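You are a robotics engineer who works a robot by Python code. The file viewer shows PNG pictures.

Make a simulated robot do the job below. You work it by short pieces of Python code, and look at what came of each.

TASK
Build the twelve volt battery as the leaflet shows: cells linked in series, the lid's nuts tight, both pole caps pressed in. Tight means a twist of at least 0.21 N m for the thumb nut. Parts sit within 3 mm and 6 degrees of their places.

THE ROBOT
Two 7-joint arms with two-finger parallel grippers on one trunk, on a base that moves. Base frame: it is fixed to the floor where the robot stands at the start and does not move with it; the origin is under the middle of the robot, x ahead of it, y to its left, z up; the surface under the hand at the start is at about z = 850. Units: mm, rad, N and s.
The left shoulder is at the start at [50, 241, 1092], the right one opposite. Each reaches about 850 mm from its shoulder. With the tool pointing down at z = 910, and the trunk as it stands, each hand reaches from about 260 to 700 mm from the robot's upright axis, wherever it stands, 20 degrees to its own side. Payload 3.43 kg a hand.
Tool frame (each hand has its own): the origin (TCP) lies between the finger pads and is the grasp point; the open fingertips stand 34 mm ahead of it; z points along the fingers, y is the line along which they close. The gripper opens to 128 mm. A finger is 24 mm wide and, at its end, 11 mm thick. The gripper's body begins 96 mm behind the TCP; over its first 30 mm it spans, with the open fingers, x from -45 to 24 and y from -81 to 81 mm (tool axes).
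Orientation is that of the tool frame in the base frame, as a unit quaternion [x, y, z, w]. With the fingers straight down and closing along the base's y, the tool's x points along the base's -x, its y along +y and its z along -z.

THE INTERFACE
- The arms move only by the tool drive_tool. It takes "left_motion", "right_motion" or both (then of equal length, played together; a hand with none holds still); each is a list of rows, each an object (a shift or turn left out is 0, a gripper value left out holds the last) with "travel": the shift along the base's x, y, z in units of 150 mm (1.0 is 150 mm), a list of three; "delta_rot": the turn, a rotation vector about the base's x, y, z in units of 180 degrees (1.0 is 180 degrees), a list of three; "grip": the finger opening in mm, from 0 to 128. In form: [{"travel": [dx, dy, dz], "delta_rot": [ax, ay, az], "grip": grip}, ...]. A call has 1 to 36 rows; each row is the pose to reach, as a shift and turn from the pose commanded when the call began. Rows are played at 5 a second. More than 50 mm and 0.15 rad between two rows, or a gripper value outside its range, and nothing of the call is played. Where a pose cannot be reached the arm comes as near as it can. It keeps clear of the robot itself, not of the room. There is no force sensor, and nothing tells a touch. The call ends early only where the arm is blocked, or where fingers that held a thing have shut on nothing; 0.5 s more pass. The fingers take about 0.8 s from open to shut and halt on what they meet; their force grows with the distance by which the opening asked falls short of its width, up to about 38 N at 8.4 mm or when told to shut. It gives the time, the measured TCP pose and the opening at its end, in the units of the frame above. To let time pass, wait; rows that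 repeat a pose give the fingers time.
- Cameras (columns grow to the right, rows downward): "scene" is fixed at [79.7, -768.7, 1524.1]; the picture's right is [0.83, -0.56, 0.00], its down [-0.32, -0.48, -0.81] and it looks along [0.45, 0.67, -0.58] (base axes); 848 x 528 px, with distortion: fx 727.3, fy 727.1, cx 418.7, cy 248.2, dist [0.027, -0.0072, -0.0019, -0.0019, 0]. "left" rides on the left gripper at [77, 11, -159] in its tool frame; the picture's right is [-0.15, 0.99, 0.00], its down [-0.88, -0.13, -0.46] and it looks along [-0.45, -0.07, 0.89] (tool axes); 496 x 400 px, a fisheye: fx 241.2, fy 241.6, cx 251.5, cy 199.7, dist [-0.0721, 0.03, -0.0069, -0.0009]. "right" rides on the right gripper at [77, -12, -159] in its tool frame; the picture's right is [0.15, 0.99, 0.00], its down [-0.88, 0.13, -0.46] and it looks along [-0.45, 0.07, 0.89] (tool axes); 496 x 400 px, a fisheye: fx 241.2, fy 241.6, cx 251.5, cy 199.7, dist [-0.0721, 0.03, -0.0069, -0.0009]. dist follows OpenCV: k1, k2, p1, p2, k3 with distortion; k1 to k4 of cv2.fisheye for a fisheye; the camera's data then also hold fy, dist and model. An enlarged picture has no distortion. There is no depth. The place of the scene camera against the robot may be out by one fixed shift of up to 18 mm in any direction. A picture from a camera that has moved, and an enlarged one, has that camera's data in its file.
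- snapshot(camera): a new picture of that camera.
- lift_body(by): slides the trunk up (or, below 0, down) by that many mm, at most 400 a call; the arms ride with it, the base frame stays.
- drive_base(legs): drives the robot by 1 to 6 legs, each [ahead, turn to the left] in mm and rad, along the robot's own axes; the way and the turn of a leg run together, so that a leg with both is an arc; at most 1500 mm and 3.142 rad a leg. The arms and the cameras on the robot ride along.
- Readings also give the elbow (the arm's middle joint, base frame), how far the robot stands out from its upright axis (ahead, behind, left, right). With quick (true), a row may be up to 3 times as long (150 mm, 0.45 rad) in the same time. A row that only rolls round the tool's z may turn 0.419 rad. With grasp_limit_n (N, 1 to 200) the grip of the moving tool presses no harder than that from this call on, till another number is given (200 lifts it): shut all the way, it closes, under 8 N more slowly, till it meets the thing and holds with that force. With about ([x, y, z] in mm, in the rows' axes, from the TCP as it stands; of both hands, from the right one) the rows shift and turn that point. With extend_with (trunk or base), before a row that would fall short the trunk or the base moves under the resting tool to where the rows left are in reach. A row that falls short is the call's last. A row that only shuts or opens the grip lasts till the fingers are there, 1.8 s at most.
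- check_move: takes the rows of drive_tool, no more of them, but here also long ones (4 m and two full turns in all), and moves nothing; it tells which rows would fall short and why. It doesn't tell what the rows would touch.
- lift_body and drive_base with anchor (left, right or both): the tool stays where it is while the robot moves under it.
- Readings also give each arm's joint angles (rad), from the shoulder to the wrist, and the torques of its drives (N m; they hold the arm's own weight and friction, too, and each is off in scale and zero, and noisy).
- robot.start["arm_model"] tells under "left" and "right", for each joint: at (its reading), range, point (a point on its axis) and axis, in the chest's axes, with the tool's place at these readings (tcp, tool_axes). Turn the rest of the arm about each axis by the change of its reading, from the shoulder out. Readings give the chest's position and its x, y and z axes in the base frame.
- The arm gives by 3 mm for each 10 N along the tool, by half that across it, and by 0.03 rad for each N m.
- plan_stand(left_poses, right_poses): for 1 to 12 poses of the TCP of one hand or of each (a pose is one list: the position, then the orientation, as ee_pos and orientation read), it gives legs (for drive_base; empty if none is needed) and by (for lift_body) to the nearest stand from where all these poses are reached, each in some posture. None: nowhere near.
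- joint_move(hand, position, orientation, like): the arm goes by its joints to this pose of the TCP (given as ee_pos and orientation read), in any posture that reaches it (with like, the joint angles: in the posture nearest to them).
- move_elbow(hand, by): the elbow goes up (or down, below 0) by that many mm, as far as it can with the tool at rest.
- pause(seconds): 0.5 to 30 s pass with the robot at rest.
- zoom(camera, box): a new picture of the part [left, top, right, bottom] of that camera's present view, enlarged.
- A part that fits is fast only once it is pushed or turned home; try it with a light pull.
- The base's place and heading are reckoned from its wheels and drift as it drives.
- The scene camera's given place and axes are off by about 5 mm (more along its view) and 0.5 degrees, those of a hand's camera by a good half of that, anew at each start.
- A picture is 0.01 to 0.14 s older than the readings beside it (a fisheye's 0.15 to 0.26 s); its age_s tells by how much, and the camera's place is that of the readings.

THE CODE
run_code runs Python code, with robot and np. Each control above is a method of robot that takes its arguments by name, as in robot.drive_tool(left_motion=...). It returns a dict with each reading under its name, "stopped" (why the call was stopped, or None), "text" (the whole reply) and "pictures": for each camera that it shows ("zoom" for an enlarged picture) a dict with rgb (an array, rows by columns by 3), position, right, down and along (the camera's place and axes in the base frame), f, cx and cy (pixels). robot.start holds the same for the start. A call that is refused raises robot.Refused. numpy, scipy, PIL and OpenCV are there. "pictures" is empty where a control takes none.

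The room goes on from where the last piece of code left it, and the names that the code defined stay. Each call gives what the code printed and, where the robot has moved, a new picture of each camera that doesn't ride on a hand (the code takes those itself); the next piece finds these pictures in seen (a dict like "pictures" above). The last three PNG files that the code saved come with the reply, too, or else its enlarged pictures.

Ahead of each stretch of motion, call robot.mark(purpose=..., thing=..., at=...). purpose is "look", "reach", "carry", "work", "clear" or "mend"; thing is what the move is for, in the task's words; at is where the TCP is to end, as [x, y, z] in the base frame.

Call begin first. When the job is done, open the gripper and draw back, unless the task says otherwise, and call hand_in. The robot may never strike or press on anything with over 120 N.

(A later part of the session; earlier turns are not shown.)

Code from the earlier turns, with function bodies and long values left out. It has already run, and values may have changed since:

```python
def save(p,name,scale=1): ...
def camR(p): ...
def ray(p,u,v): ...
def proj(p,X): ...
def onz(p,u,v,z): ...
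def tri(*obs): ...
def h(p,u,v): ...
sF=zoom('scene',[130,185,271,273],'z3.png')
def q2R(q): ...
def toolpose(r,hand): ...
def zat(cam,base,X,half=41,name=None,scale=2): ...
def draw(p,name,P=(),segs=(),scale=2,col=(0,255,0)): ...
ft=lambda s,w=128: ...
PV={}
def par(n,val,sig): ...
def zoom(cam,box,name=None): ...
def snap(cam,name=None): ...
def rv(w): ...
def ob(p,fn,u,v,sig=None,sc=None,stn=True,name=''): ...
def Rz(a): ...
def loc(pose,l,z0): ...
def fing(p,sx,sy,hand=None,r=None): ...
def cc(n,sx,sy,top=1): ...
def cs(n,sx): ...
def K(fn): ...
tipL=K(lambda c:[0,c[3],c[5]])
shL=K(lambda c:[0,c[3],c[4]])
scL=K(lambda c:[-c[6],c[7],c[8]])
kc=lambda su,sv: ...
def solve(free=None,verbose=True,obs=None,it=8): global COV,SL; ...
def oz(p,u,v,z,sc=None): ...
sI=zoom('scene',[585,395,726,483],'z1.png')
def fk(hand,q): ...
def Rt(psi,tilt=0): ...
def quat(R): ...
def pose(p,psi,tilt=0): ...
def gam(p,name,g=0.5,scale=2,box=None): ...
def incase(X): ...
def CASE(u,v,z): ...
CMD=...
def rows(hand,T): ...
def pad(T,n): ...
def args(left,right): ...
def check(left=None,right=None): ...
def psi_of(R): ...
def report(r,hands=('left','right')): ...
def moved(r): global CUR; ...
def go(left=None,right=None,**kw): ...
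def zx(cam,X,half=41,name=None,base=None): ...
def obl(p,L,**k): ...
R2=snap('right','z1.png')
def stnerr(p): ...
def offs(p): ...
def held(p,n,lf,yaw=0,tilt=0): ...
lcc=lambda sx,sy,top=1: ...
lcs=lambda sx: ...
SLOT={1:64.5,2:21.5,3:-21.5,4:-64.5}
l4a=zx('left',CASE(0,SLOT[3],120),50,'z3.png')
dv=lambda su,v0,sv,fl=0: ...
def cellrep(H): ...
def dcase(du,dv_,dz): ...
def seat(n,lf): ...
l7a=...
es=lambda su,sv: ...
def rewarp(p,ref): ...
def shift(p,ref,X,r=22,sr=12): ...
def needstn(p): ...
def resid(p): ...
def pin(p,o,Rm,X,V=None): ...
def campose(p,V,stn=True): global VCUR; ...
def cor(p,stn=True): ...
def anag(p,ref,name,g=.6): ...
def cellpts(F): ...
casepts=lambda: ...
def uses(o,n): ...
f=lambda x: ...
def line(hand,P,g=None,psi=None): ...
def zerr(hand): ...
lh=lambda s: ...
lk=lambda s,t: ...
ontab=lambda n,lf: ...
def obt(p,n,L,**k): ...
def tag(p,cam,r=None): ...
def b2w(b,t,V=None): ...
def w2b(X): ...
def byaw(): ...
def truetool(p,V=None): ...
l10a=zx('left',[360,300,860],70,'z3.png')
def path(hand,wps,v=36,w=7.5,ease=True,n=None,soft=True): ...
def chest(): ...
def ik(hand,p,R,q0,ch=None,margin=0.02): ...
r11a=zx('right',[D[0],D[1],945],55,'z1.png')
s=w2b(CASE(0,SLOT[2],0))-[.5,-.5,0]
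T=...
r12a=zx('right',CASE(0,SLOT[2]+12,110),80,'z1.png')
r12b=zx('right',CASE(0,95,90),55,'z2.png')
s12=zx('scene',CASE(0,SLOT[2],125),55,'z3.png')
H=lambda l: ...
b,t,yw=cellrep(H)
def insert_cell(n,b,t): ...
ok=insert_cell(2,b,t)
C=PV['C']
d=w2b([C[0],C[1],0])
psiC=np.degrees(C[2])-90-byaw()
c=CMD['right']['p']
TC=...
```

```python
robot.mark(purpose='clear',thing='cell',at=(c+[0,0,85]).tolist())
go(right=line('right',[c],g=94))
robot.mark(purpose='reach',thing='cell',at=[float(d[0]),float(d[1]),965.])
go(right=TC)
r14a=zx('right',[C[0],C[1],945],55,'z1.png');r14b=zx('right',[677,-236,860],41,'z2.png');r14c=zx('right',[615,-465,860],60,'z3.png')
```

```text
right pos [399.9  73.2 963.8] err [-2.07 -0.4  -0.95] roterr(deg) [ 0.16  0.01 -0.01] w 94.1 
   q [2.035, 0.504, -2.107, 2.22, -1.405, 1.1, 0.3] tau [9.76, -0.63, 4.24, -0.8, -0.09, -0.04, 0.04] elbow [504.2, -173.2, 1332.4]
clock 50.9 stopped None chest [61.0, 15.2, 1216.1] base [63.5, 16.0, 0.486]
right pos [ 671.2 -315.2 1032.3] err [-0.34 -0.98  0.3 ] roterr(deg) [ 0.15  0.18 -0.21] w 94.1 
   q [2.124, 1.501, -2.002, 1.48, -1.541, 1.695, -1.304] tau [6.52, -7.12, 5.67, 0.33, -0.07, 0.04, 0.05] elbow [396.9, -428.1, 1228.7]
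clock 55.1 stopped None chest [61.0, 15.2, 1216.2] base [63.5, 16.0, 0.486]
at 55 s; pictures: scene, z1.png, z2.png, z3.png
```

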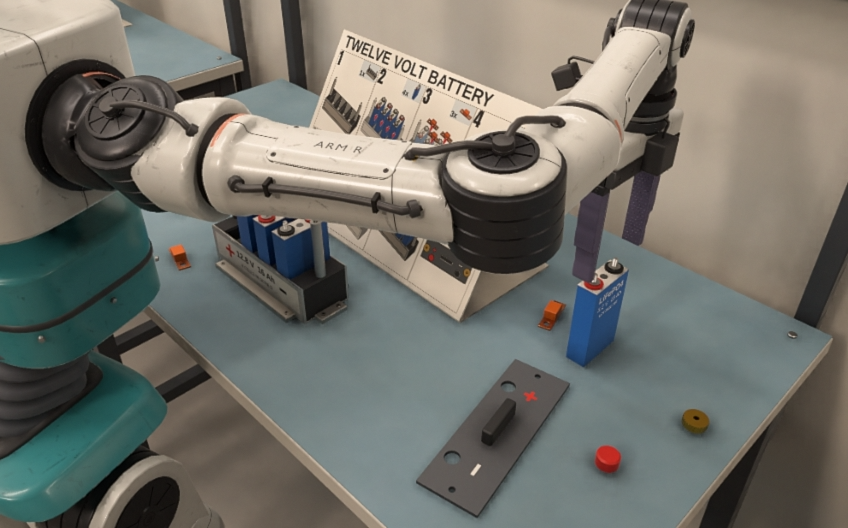

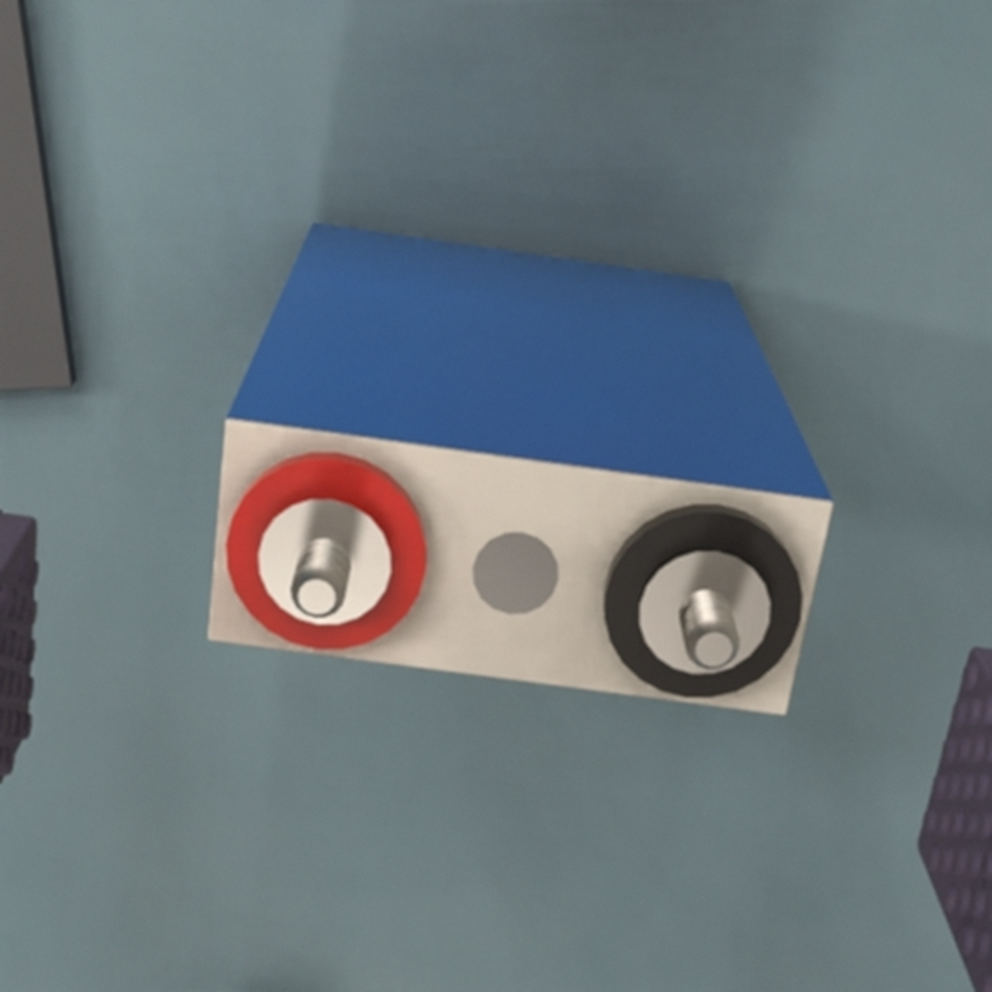

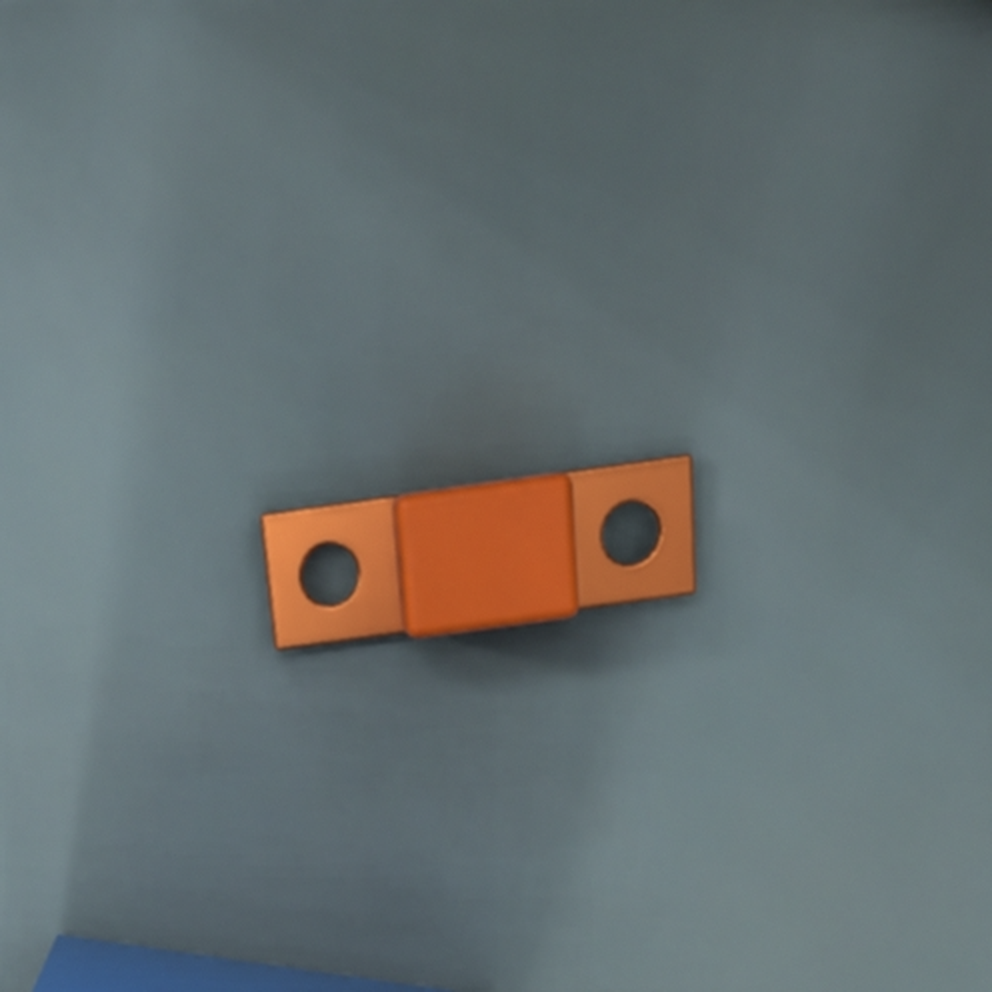

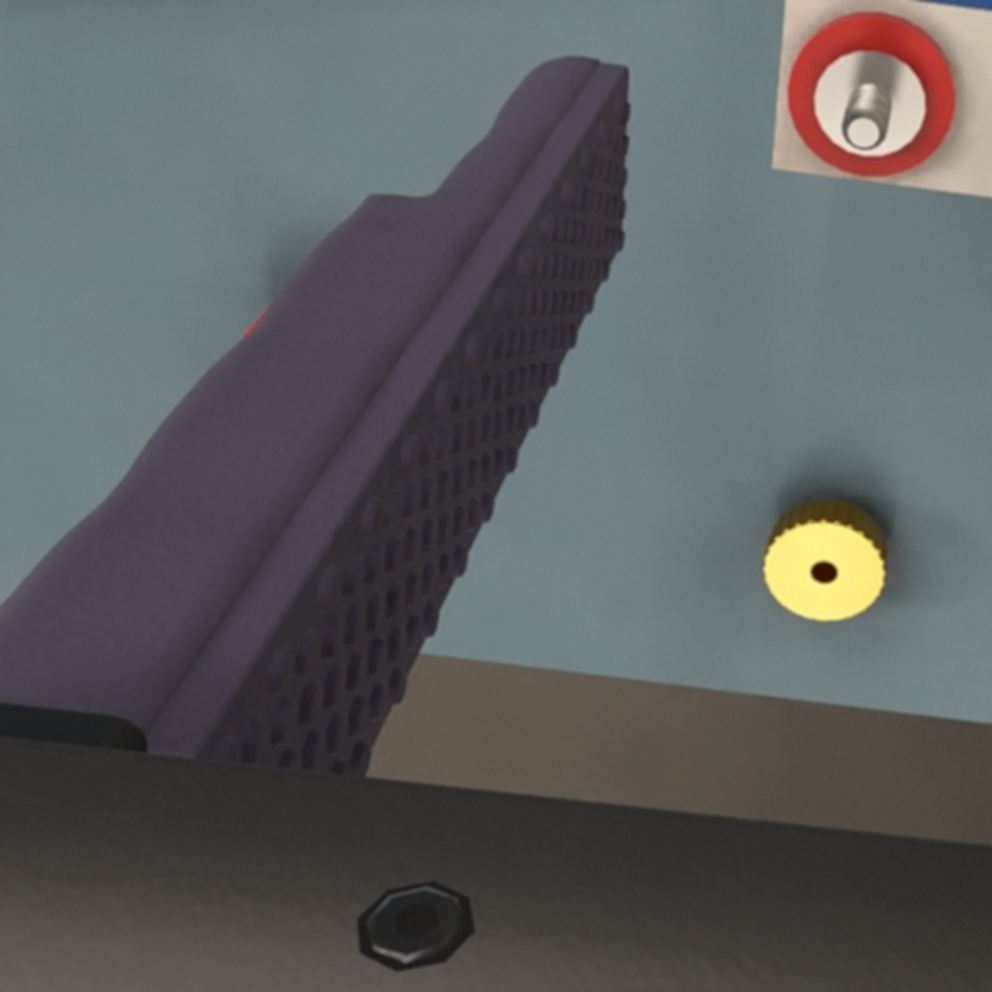

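```python
obl(r14a,[(cs('C',-1),316,596),(cs('C',1),713,649),(cs('C',0),515,572.5),(cc('C',-1,1),227,417),(cc('C',1,1),833,501),(cc('C',-1,-1),208,638),(cc('C',1,-1),786,716),(cc('C',-1,1,0),314,222),(cc('C',1,1,0),728,282)])
obt(r14b,'K3',[(lh(-1),330,574),(lh(1),632,533),(lk(-1,1),262,516),(lk(-1,-1),277,648),(lk(1,1),691,456),(lk(1,-1),695,592)])
par('nut',[28,16,6,14],3) # diameter, top, hub height, hub dia
par('NR',[675,-473,0],[30,30,.001]);par('NL',[347,316,0],[30,30,.001])
ntop=lambda V:[0,0,V['nut'][1]]
obt(r14c,'NR',[(ntop,824,572)]);obt(sI,'NR',[(ntop,667.5,137.5)]);obt(l4a,'NR',[(ntop,89,907)]);obt(l7a,'NR',[(ntop,288,769)])
obt(sF,'NL',[(ntop,295,96)]);obt(l10a,'NL',[(ntop,820,728.5)])
solve(verbose=['base1','cam_right','C','nut','NR','NL','link',r14a['stn']],it=3)
print('link hole dia',np.linalg.norm(oz(r14b,299,577,853)-oz(r14b,361,571,853)),'nut dia',np.linalg.norm(oz(r14c,764,568,867)-oz(r14c,885,576,867)))
e,er=offs(r14a);print(e,er)
C=PV['C'];tg=np.array([C[0],C[1],965])-e; ps=np.degrees(C[2])-90-er[2]
T=path('right',[([tg[0],tg[1],1010],ps,94),(tg,ps,88)],v=25,soft=False)
T=np.vstack([T,np.r_[tg,ps,0,0]])
r=go(right=T)
s=w2b(CASE(0,SLOT[1],0))+[0.8,0.8,0];PS=np.degrees(PV['case'][2])-90-byaw()
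T=path('right',[([tg[0],tg[1],995],None,None),([645,-290,1050],None,None),([560,-215,1098],None,None),([478,-95,1142],None,None),([s[0]+8,s[1]-22,1152],PS,None),([s[0],s[1],1135],PS,None),([s[0],s[1],1035],None,None)],w=8)
print(T)
if 66<r['right_gripper_width']<72 and 'every row' in check(right=T)['text']:
    robot.mark(purpose='carry',thing='cell',at=[float(s[0]),float(s[1]),965.])
    go(right=T)
    r15a=zx('right',CASE(0,SLOT[1]+8,110),80,'z1.png')
    s15=zx('scene',CASE(0,SLOT[2],125),55,'z2.png')
```

```text
cam_right [ 5.0795 -0.6851  2.0976  0.0027  0.0002  0.0016] +- [0.332 0.259 0.829 0.001 0.002 0.001]
C [ 672.4332 -312.7228    0.1967] +- [0.549 0.575 0.002]
link [42.9097 60.496  17.4479  1.8923 24.     17.    ] +- [0.174 0.142 0.108 0.231 3.    3.   ]
base1 [-0.2234 -0.3782  0.0024] +- [0.837 1.121 0.002]
stn_right22 [-0.6842 -1.2023  1.4188 -0.      0.0013  0.0004] +- [0.823 0.821 0.571 0.001 0.001 0.002]
nut [28.     14.2639  6.     14.    ] +- [3.    0.399 3.    3.   ]
NR [ 678.503 -472.654    0.   ] +- [0.722 0.72  0.001]
NL [347.4079 319.0839   0.    ] +- [0.655 0.956 0.001]
rms 0.5818826877966343
link hole dia 8.884321126886235 nut dia 28.37652233052373
[-0.46 -1.11  1.72] [ 0.14  0.25 -0.05]
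right pos [ 672.2 -312.1  963.3] err [-0.7  -0.49  0.02] roterr(deg) [0.2  0.43 0.29] w 69.8 
   q [1.972, 1.499, -2.059, 1.491, -1.534, 1.491, -1.302] tau [6.88, -5.03, 5.86, -0.57, 0.04, 0.08, -0.07] elbow [395.2, -426.6, 1222.1]
clock 57.7 stopped None chest [61.0, 15.2, 1216.2] base [63.5, 16.0, 0.486]
[[ 672.9  -311.61  980.45  -78.68    0.      0.  ]
 [ 670.49 -309.79 1009.23  -78.68    0.      0.  ]
 [ 655.31 -298.15 1037.51  -78.68    0.      0.  ]
 [ 634.68 -281.73 1059.3   -78.68    0.      0.  ]
 [ 610.63 -262.24 1074.06  -78.68    0.      0.  ]
 [ 586.16 -241.08 1085.53  -78.68    0.      0.  ]
 [ 562.96 -218.26 1096.42  -78.68    0.      0.  ]
 [ 542.14 -193.76 1108.44  -78.68    0.      0.  ]
 [ 522.8  -168.08 1120.46  -78.68    0.      0.  ]
 [ 504.6  -141.03 1131.2   -78.68    0.      0.  ]
 [ 487.46 -112.43 1139.26  -78.68    0.      0.  ]
 [ 471.58  -82.27 1143.25  -78.69    0.      0.  ]
 [ 457.37  -51.14 1145.89  -78.81    0.      0.  ]
 [ 444.36  -19.44 1148.08  -79.01    0.      0.  ]
 [ 432.15   12.59 1149.84  -79.23    0.      0.  ]
 [ 420.39   44.82 1151.14  -79.44    0.      0.  ]
 [ 408.71   77.09 1151.89  -79.58    0.      0.  ]
 [ 397.36  107.96 1145.8   -79.6     0.      0.  ]
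 [ 394.59  115.69 1114.65  -79.6     0.      0.  ]
 [ 394.59  115.69 1080.32  -79.6     0.      0.  ]
 [ 394.59  115.69 1054.57  -79.6     0.      0.  ]
 [ 394.59  115.69 1040.84  -79.6     0.      0.  ]
 [ 394.59  115.69 1035.69  -79.6     0.      0.  ]
 [ 394.59  115.69 1035.    -79.6     0.      0.  ]]
every row is in reach
right pos [ 393.3  114.5 1034.1] err [-1.29 -1.19 -0.9 ] roterr(deg) [0.16 0.01 0.07] w 69.8 
   q [2.079, 0.433, -1.899, 2.086, -1.208, 1.269, 0.25] tau [11.12, 1.16, 5.74, -2.74, -0.01, 0.13, -0.04] elbow [497.2, -154.6, 1352.7]
clock 62.8 stopped None chest [61.3, 15.2, 1216.3] base [63.5, 16.0, 0.486]
at 63 s; pictures: scene, z1.png, z2.png
```

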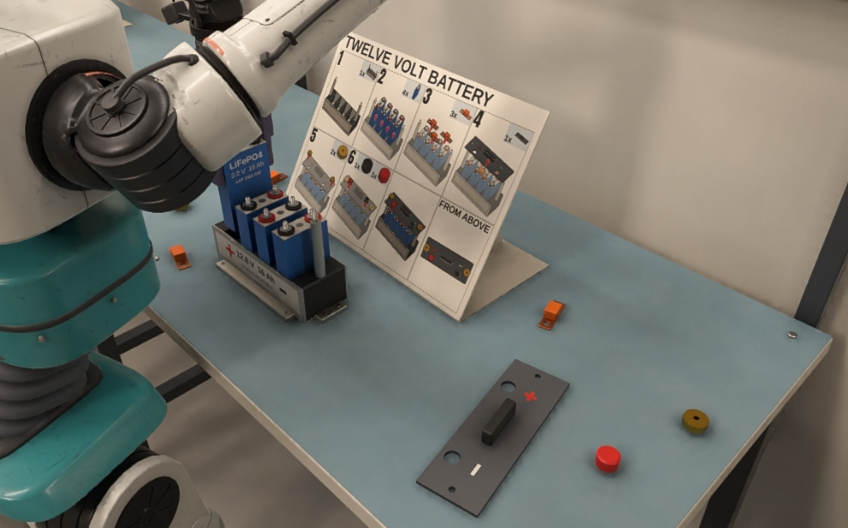

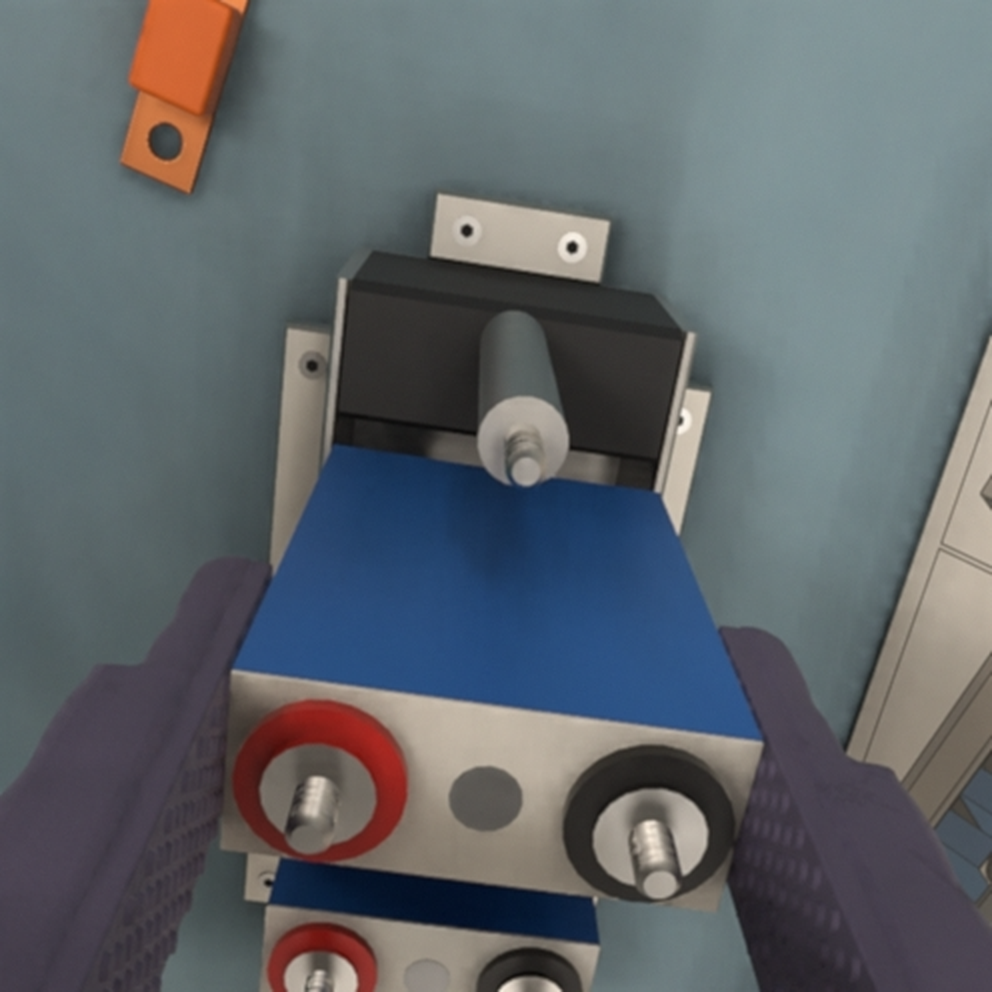

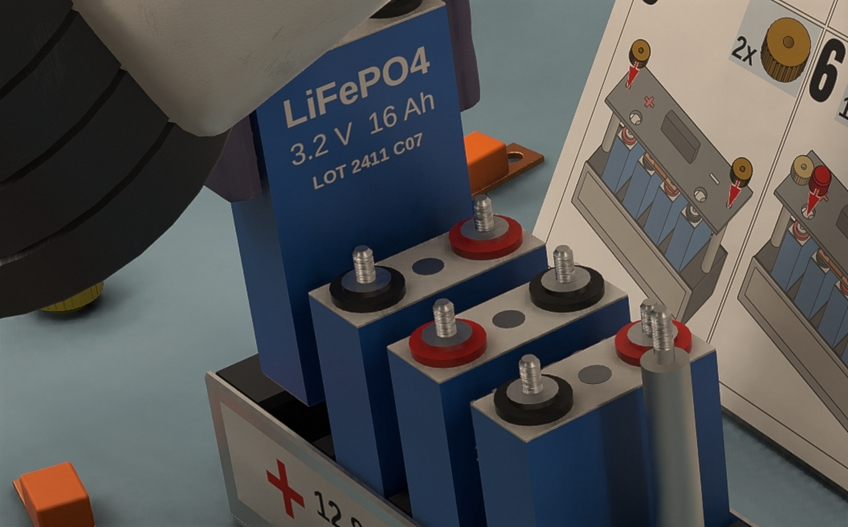

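```python
par('hC',[0,0,5,0,0,0],[1,3,3,.01,.005,.01])
H=lambda l:held(r15a,'hC',l)
obl(r15a,[(H(lcs(-1)),308,839),(H(lcs(1)),659,884),(H(lcs(0)),485.5,798),(H(lcc(-1,1)),232,668),(H(lcc(1,1)),762,741),(H(lcc(-1,-1)),220,848),(H(lcc(1,-1)),715,911),(H(lcc(-1,1,0)),334,445),(H(lcc(1,1,0)),659,492),
 (tipL,526,472),(shL,523.5,441),(kc(-1,1),338,278),(kc(1,1),696,332),(scL,312,366),(es(-1,1),467,230.5),(es(1,1),572,247),(seat(3,lcc(-1,1)),267,903),(seat(3,lcc(1,1)),599,945)])
obt(r15a,'K1',[(lh(-1),165,141)])
obl(s15,[(H(lcc(1,-1)),445,6),(H(lcc(-1,-1,0)),309,407),(H(lcc(-1,1,0)),261,373),(seat(2,lcs(0)),428,266.5),(seat(2,lcs(1)),362,249),(seat(2,lcc(1,-1)),308,292),(seat(2,lcc(1,1)),358,328),(seat(2,lcc(-1,1)),545,243)])
solve(verbose=['base1','cam_right','hC','S2',r15a['stn']],it=3)
b,t,yw=cellrep(H)
if abs(b[0])<3 and abs(b[1]-SLOT[1])<3 and abs(yw)<.7:
    ok=insert_cell(1,b+[-.6,0,0],t+[-.6,0,0]);print(ok)
    s16=zx('scene',CASE(0,20,110),55,'z1.png')
```

```text
cam_right [ 5.0927 -0.6706  2.1967  0.0026 -0.      0.0014] +- [0.323 0.249 0.803 0.001 0.002 0.001]
base1 [-0.1505 -0.3374  0.0025] +- [0.757 1.034 0.002]
hC [-0.1488 -2.212   6.1889  0.0001 -0.0036 -0.0021] +- [0.148 0.298 0.752 0.002 0.002 0.003]
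stn_right24 [ 0.251   0.4666  0.387  -0.0004 -0.0002  0.0011] +- [0.722 0.726 0.542 0.002 0.002 0.002]
S2 [-0.3406 22.0466  0.0035  2.7997] +- [0.792 1.348 0.009 0.948]
rms 0.5792894970123977
bottom [ 0.18 62.77 71.45] top [ -0.29  62.48 190.19] yaw 0.01255888914839135
right pos [ 393.5  115.5 1013.3] err [-1.18 -1.96 -0.25] roterr(deg) [0.04 0.41 0.07] w 69.8 
   q [2.039, 0.419, -1.929, 2.086, -1.255, 1.237, 0.265] tau [11.53, 0.67, 5.83, -2.96, -0.31, 0.18, -0.03] elbow [500.4, -148.1, 1340.4]
clock 64.1 stopped None chest [61.0, 15.2, 1216.3] base [63.5, 16.0, 0.486]
right pos [395.2 116.1 965.5] err [ 0.4  -1.47 -0.05] roterr(deg) [0.13 0.34 0.07] w 69.8 
   q [1.95, 0.391, -2.004, 2.091, -1.384, 1.159, 0.312] tau [12.35, 0.68, 5.27, -2.41, -0.83, 0.33, 0.03] elbow [508.5, -139.9, 1317.3]
clock 65.4 stopped None chest [60.8, 15.2, 1216.4] base [63.5, 16.0, 0.486]
True
at 65 s; pictures: scene, z1.png
```

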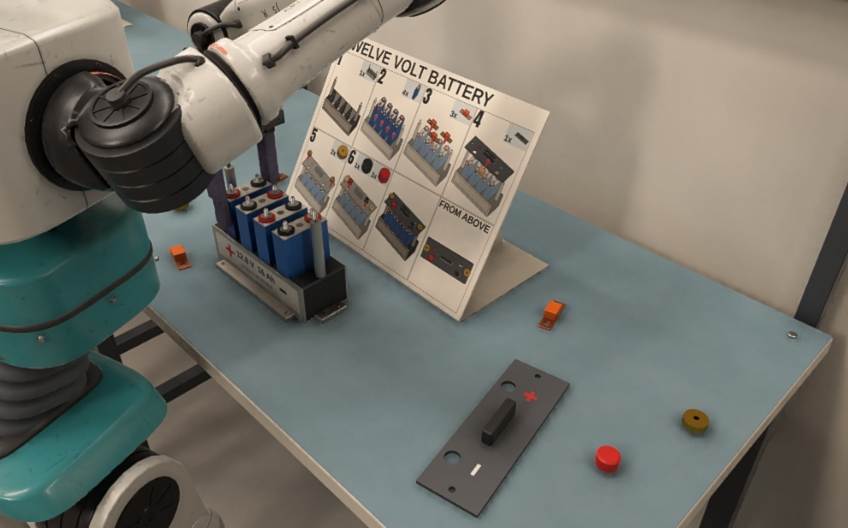

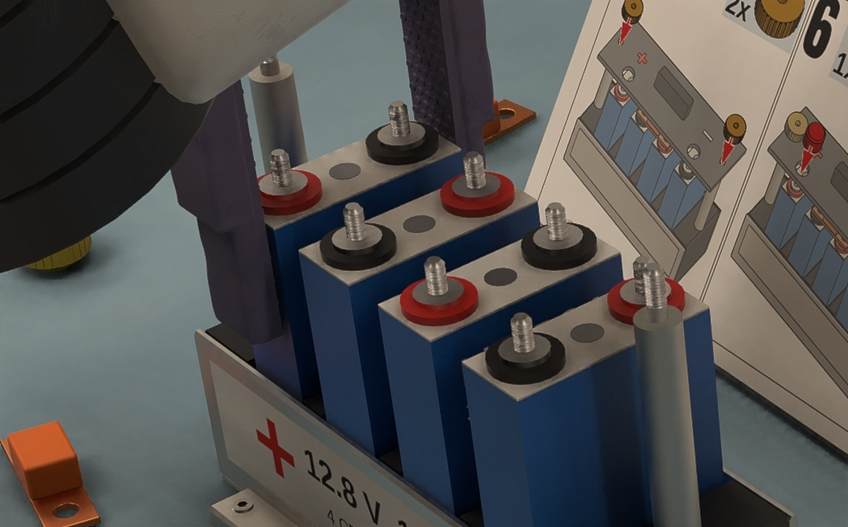

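```python
def intool(p,u,v,z=None,x=None):
    q=cor(p,False);o,d=ray(q,(u+.5)/2-.5,(v+.5)/2-.5);t,R=p['tool'];o=R.T@(o-t);d=R.T@d
    return o+d*((z-o[2])/d[2] if z is not None else (x-o[0])/d[0])
print(intool(R2,200,493,z=-96),intool(R2,802,556,z=-96))
for x in (16,20,24,28): print(x,intool(R2,155,553,x=x),intool(R2,835,615,x=x),intool(R2,100,680,x=x),intool(R2,874,715,x=x))
def box(fn,x,y,z):
    c=[fn([a,b_,c_]) for a in x for b_ in y for c_ in z]
    return [(c[i],c[j]) for i in range(8) for j in range(i) if bin(i^j).count('1')==1]
s17=zx('scene',[660,-190,900],60)
draw(cor(s17),'z1.png',segs=box(lambda l:loc(PV['K3'],l,PV['zt'][0]),(-11.5,11.5),(-8.75,8.75),(2,15))+[(np.array([565.3,-171,851]),np.array([718,-142.8,1110.4])),(np.array([565.3,-171,851]),np.array([760,-135,851]))])
draw(cor(sF),'z2.png',segs=box(lambda l:loc(PV['K1'],l,PV['zt'][0]),(-11.5,11.5),(-8.75,8.75),(2,15)))
print(oz(r11a,291,794,852),oz(r11a,480,990,852))
```

```text
[ 22.52 -63.65 -96.  ] [ 22.32  64.17 -96.  ]
16 [  16.    -69.97 -109.44] [  16.     72.18 -109.97] [  16.    -66.14 -139.97] [  16.     69.37 -138.3 ]
20 [  20.    -66.47 -112.31] [  20.     67.07 -112.8 ] [  20.    -62.87 -140.99] [  20.     64.44 -139.42]
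24 [  24.    -62.97 -115.17] [  24.     61.97 -115.64] [  24.    -59.61 -142.  ] [  24.     59.5  -140.54]
28 [  28.    -59.47 -118.04] [  28.     56.86 -118.47] [  28.    -56.34 -143.02] [  28.     54.57 -141.66]
[ 751.07 -148.53  852.  ] [ 695.79 -156.55  852.  ]
at 65 s; pictures: z1.png, z2.png
```

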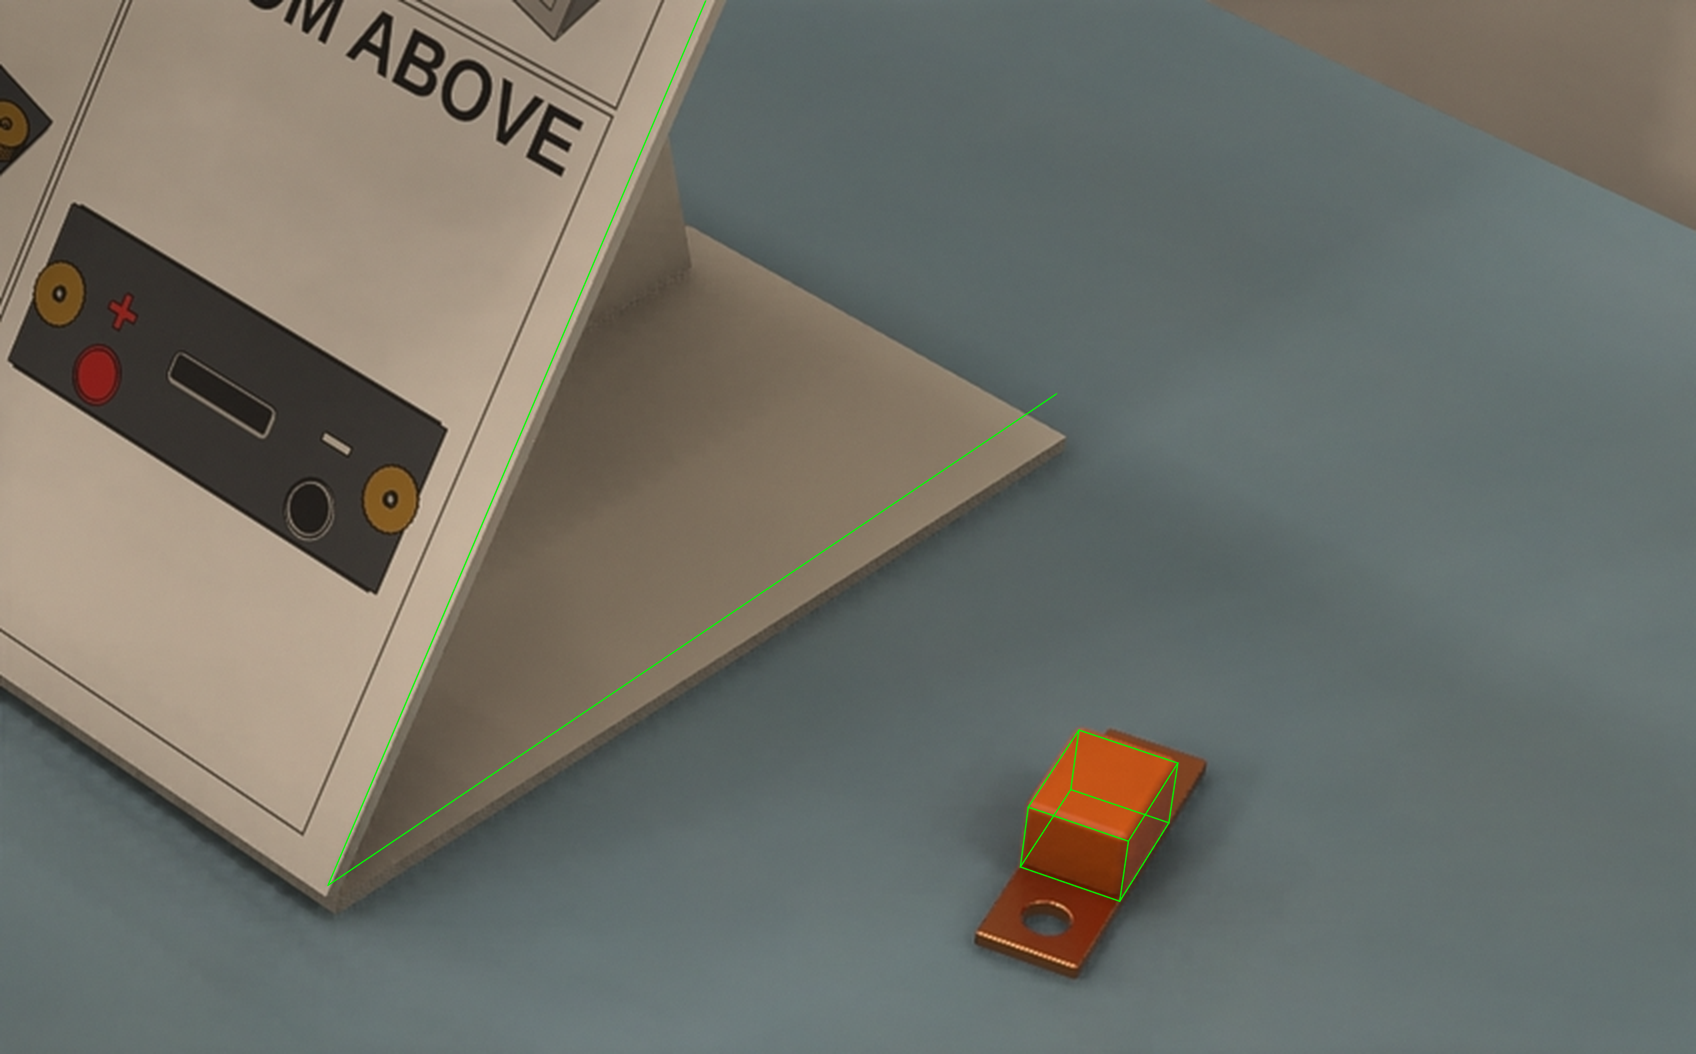

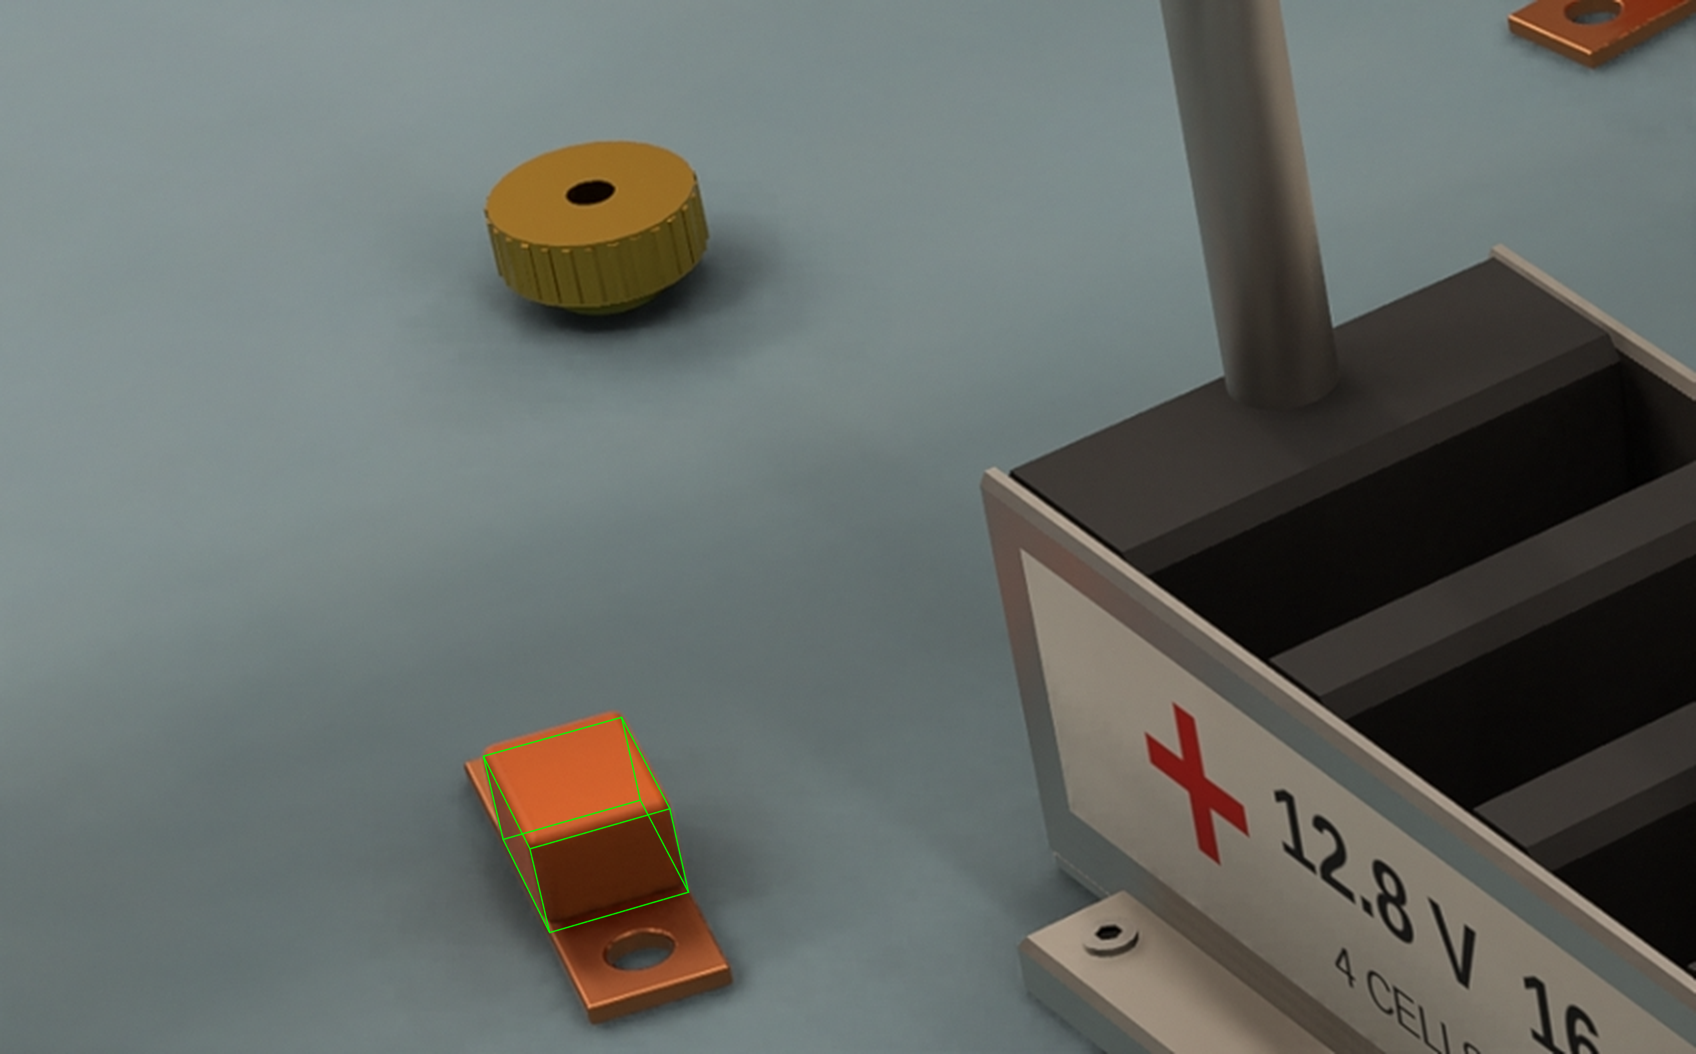

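```python
zt=PV['zt'][0]
K3=PV['K3'];K1=PV['K1']
off3=Rz(K3[2])@np.array([0,-5.,0])
d3=w2b(np.array([K3[0],K3[1],0])+off3);psi3=np.degrees(K3[2])-180-byaw()
d1=w2b([K1[0],K1[1],0]);psi1=np.degrees(K1[2])-byaw()
c=CMD['right']['p']
robot.mark(purpose='clear',thing='cell',at=(c+[0,0,85]).tolist())
go(right=line('right',[c],g=94))
s16=zx('scene',CASE(0,20,110),55)
TR=path('right',[([c[0],c[1],1030],None,None),([c[0]+10,c[1]-32,1070],None,90),([470,-110,1072],-102,60),([580,-255,1030],-135,44),([d3[0]-5,d3[1]-18,965],psi3,44),([d3[0],d3[1],912],psi3,44)])
TL=path('left',[([250,320,1085],89,48),([d1[0]-4,d1[1]+22,985],psi1,40),([d1[0],d1[1],912],psi1,40)],n=len(TR))
print(np.c_[TR[:,:5],TL[:,:5]]);check(TL,TR);
```

```text
right pos [394.3 116.7 965.9] err [-0.5  -0.87  0.35] roterr(deg) [0.13 0.34 0.15] w 93.8 
   q [1.948, 0.393, -2.004, 2.087, -1.384, 1.159, 0.309] tau [10.72, 0.75, 4.63, -0.78, -0.02, 0.03, 0.06] elbow [508.5, -139.9, 1317.3]
clock 66.3 stopped None chest [60.9, 15.2, 1216.4] base [63.5, 16.0, 0.486]
[[ 394.8   117.57  983.2   -79.6    94.    198.29  449.71 1119.5    92.65   59.14]
 [ 394.8   117.57 1013.21  -79.6    94.    204.69  433.96 1117.95   92.21   57.69]
 [ 396.58  111.84 1047.29  -79.6    93.3   212.15  415.54 1115.04   91.7    56.01]
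 [ 404.35   86.99 1069.85  -79.6    90.19  219.5   397.27 1111.09   91.2    54.38]
 [ 414.51   53.2  1070.81  -80.96   85.28  226.74  379.17 1106.22   90.69   52.8 ]
 [ 424.31   19.28 1071.33  -84.06   79.88  233.86  361.26 1100.56   90.18   51.28]
 [ 434.41  -14.54 1071.66  -88.07   74.37  240.85  343.52 1094.24   89.68   49.83]
 [ 445.28  -48.13 1071.86  -92.63   68.99  247.71  325.92 1087.4    89.17   48.45]
 [ 457.45  -81.27 1071.97  -97.53   63.94  254.47  308.56 1079.9    88.65   47.13]
 [ 471.72 -113.55 1071.97 -102.56   59.56  261.13  291.81 1071.04   88.11   45.82]
 [ 487.23 -145.16 1069.62 -107.67   55.76  267.62  275.67 1061.     87.55   44.55]
 [ 503.55 -176.05 1064.61 -112.98   52.23  273.84  260.14 1049.89   87.02   43.35]
 [ 521.55 -205.56 1057.48 -118.67   48.98  279.69  245.28 1037.71   86.52   42.25]
 [ 542.46 -232.34 1048.04 -124.94   46.14  285.03  231.22 1024.4    86.07   41.29]
 [ 568.36 -251.92 1035.62 -132.07   44.22  289.65  218.23 1009.8    85.72   40.53]
 [ 599.05 -256.41 1021.17 -139.35   44.    293.2   206.77  993.71   85.5    40.07]
 [ 630.6  -257.94 1005.44 -145.95   44.    295.28  197.59  975.98   85.47   40.  ]
 [ 659.75 -258.96  985.66 -151.55   44.    296.78  190.4   957.29   85.47   40.  ]
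 [ 675.37 -258.01  955.28 -153.68   44.    297.84  184.83  938.03   85.47   40.  ]
 [ 678.04 -249.16  930.51 -153.68   44.    298.28  181.67  923.3    85.47   40.  ]
 [ 678.6  -243.61  917.54 -153.68   44.    298.38  180.34  915.38   85.47   40.  ]
 [ 678.65 -241.56  912.65 -153.68   44.    298.39  179.91  912.4    85.47   40.  ]
 [ 678.66 -241.3   912.   -153.68   44.    298.39  179.86  912.     85.47   40.  ]]
every row is in reach
at 66 s; pictures: scene, 203_zoom.png
```

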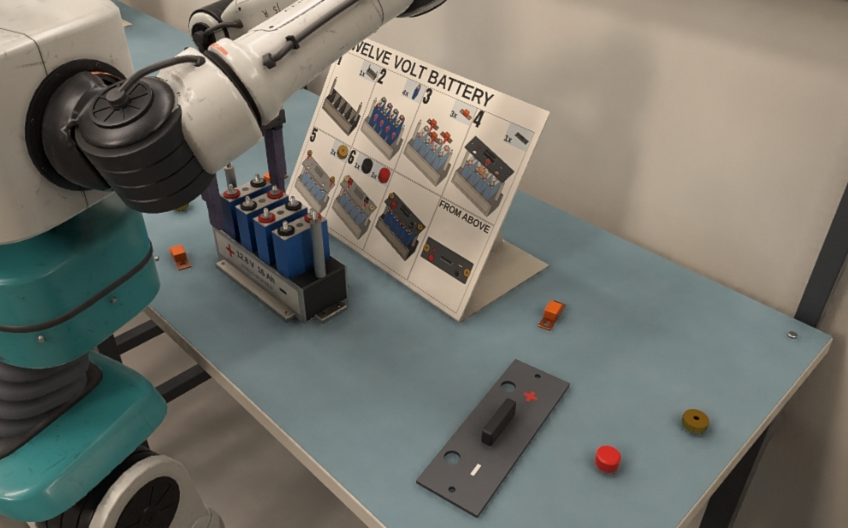

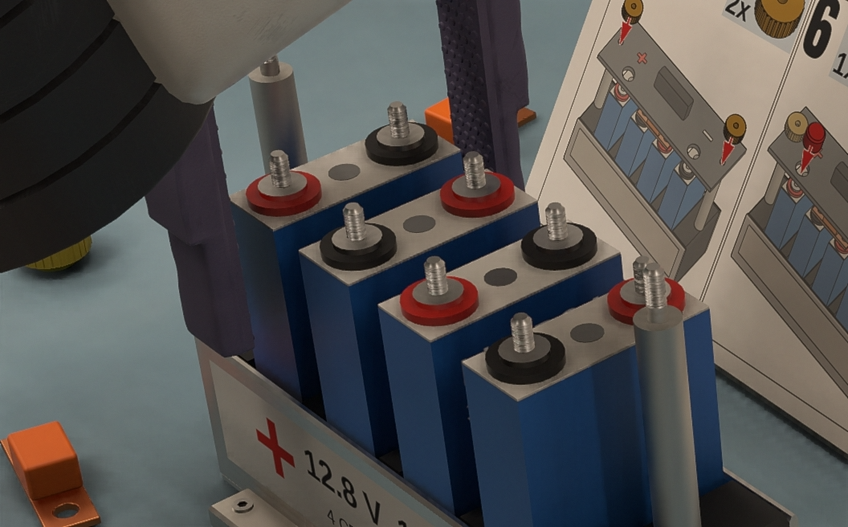

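```python
robot.mark(purpose='reach',thing='link',at=[float(d1[0]),float(d1[1]),888.])
go(TL,TR)
r18=zx('right',[K3[0],K3[1],865],45,'z1.png');l18=zx('left',[K1[0],K1[1],865],45,'z2.png');R18=snap('right','z3.png')
l18b=zx('left',CASE(-30,100,20),60)
```

```text
left pos [298.8 180.8 910.7] err [ 0.41  0.94 -1.3 ] roterr(deg) [-0.23  0.25  0.08] w 41.5 
   q [1.754, 0.274, -1.979, 2.168, -1.62, 1.175, -0.264] tau [7.14, 1.51, 5.11, 0.11, -0.07, -0.08, -0.08] elbow [227.6, 450.4, 1265.5]
right pos [ 678.9 -243.2  912.6] err [ 0.24 -1.9   0.6 ] roterr(deg) [ 0.14 -0.09  0.14] w 45.8 
   q [1.916, 1.333, -2.211, 1.524, -1.471, 1.269, 0.173] tau [8.69, -3.61, 5.57, -0.41, -0.03, 0.02, 0.0] elbow [432.9, -400.0, 1233.8]
clock 71.2 stopped None chest [61.0, 15.2, 1216.0] base [63.5, 16.0, 0.486]
at 71 s; pictures: scene, z1.png, z2.png, z3.png
```

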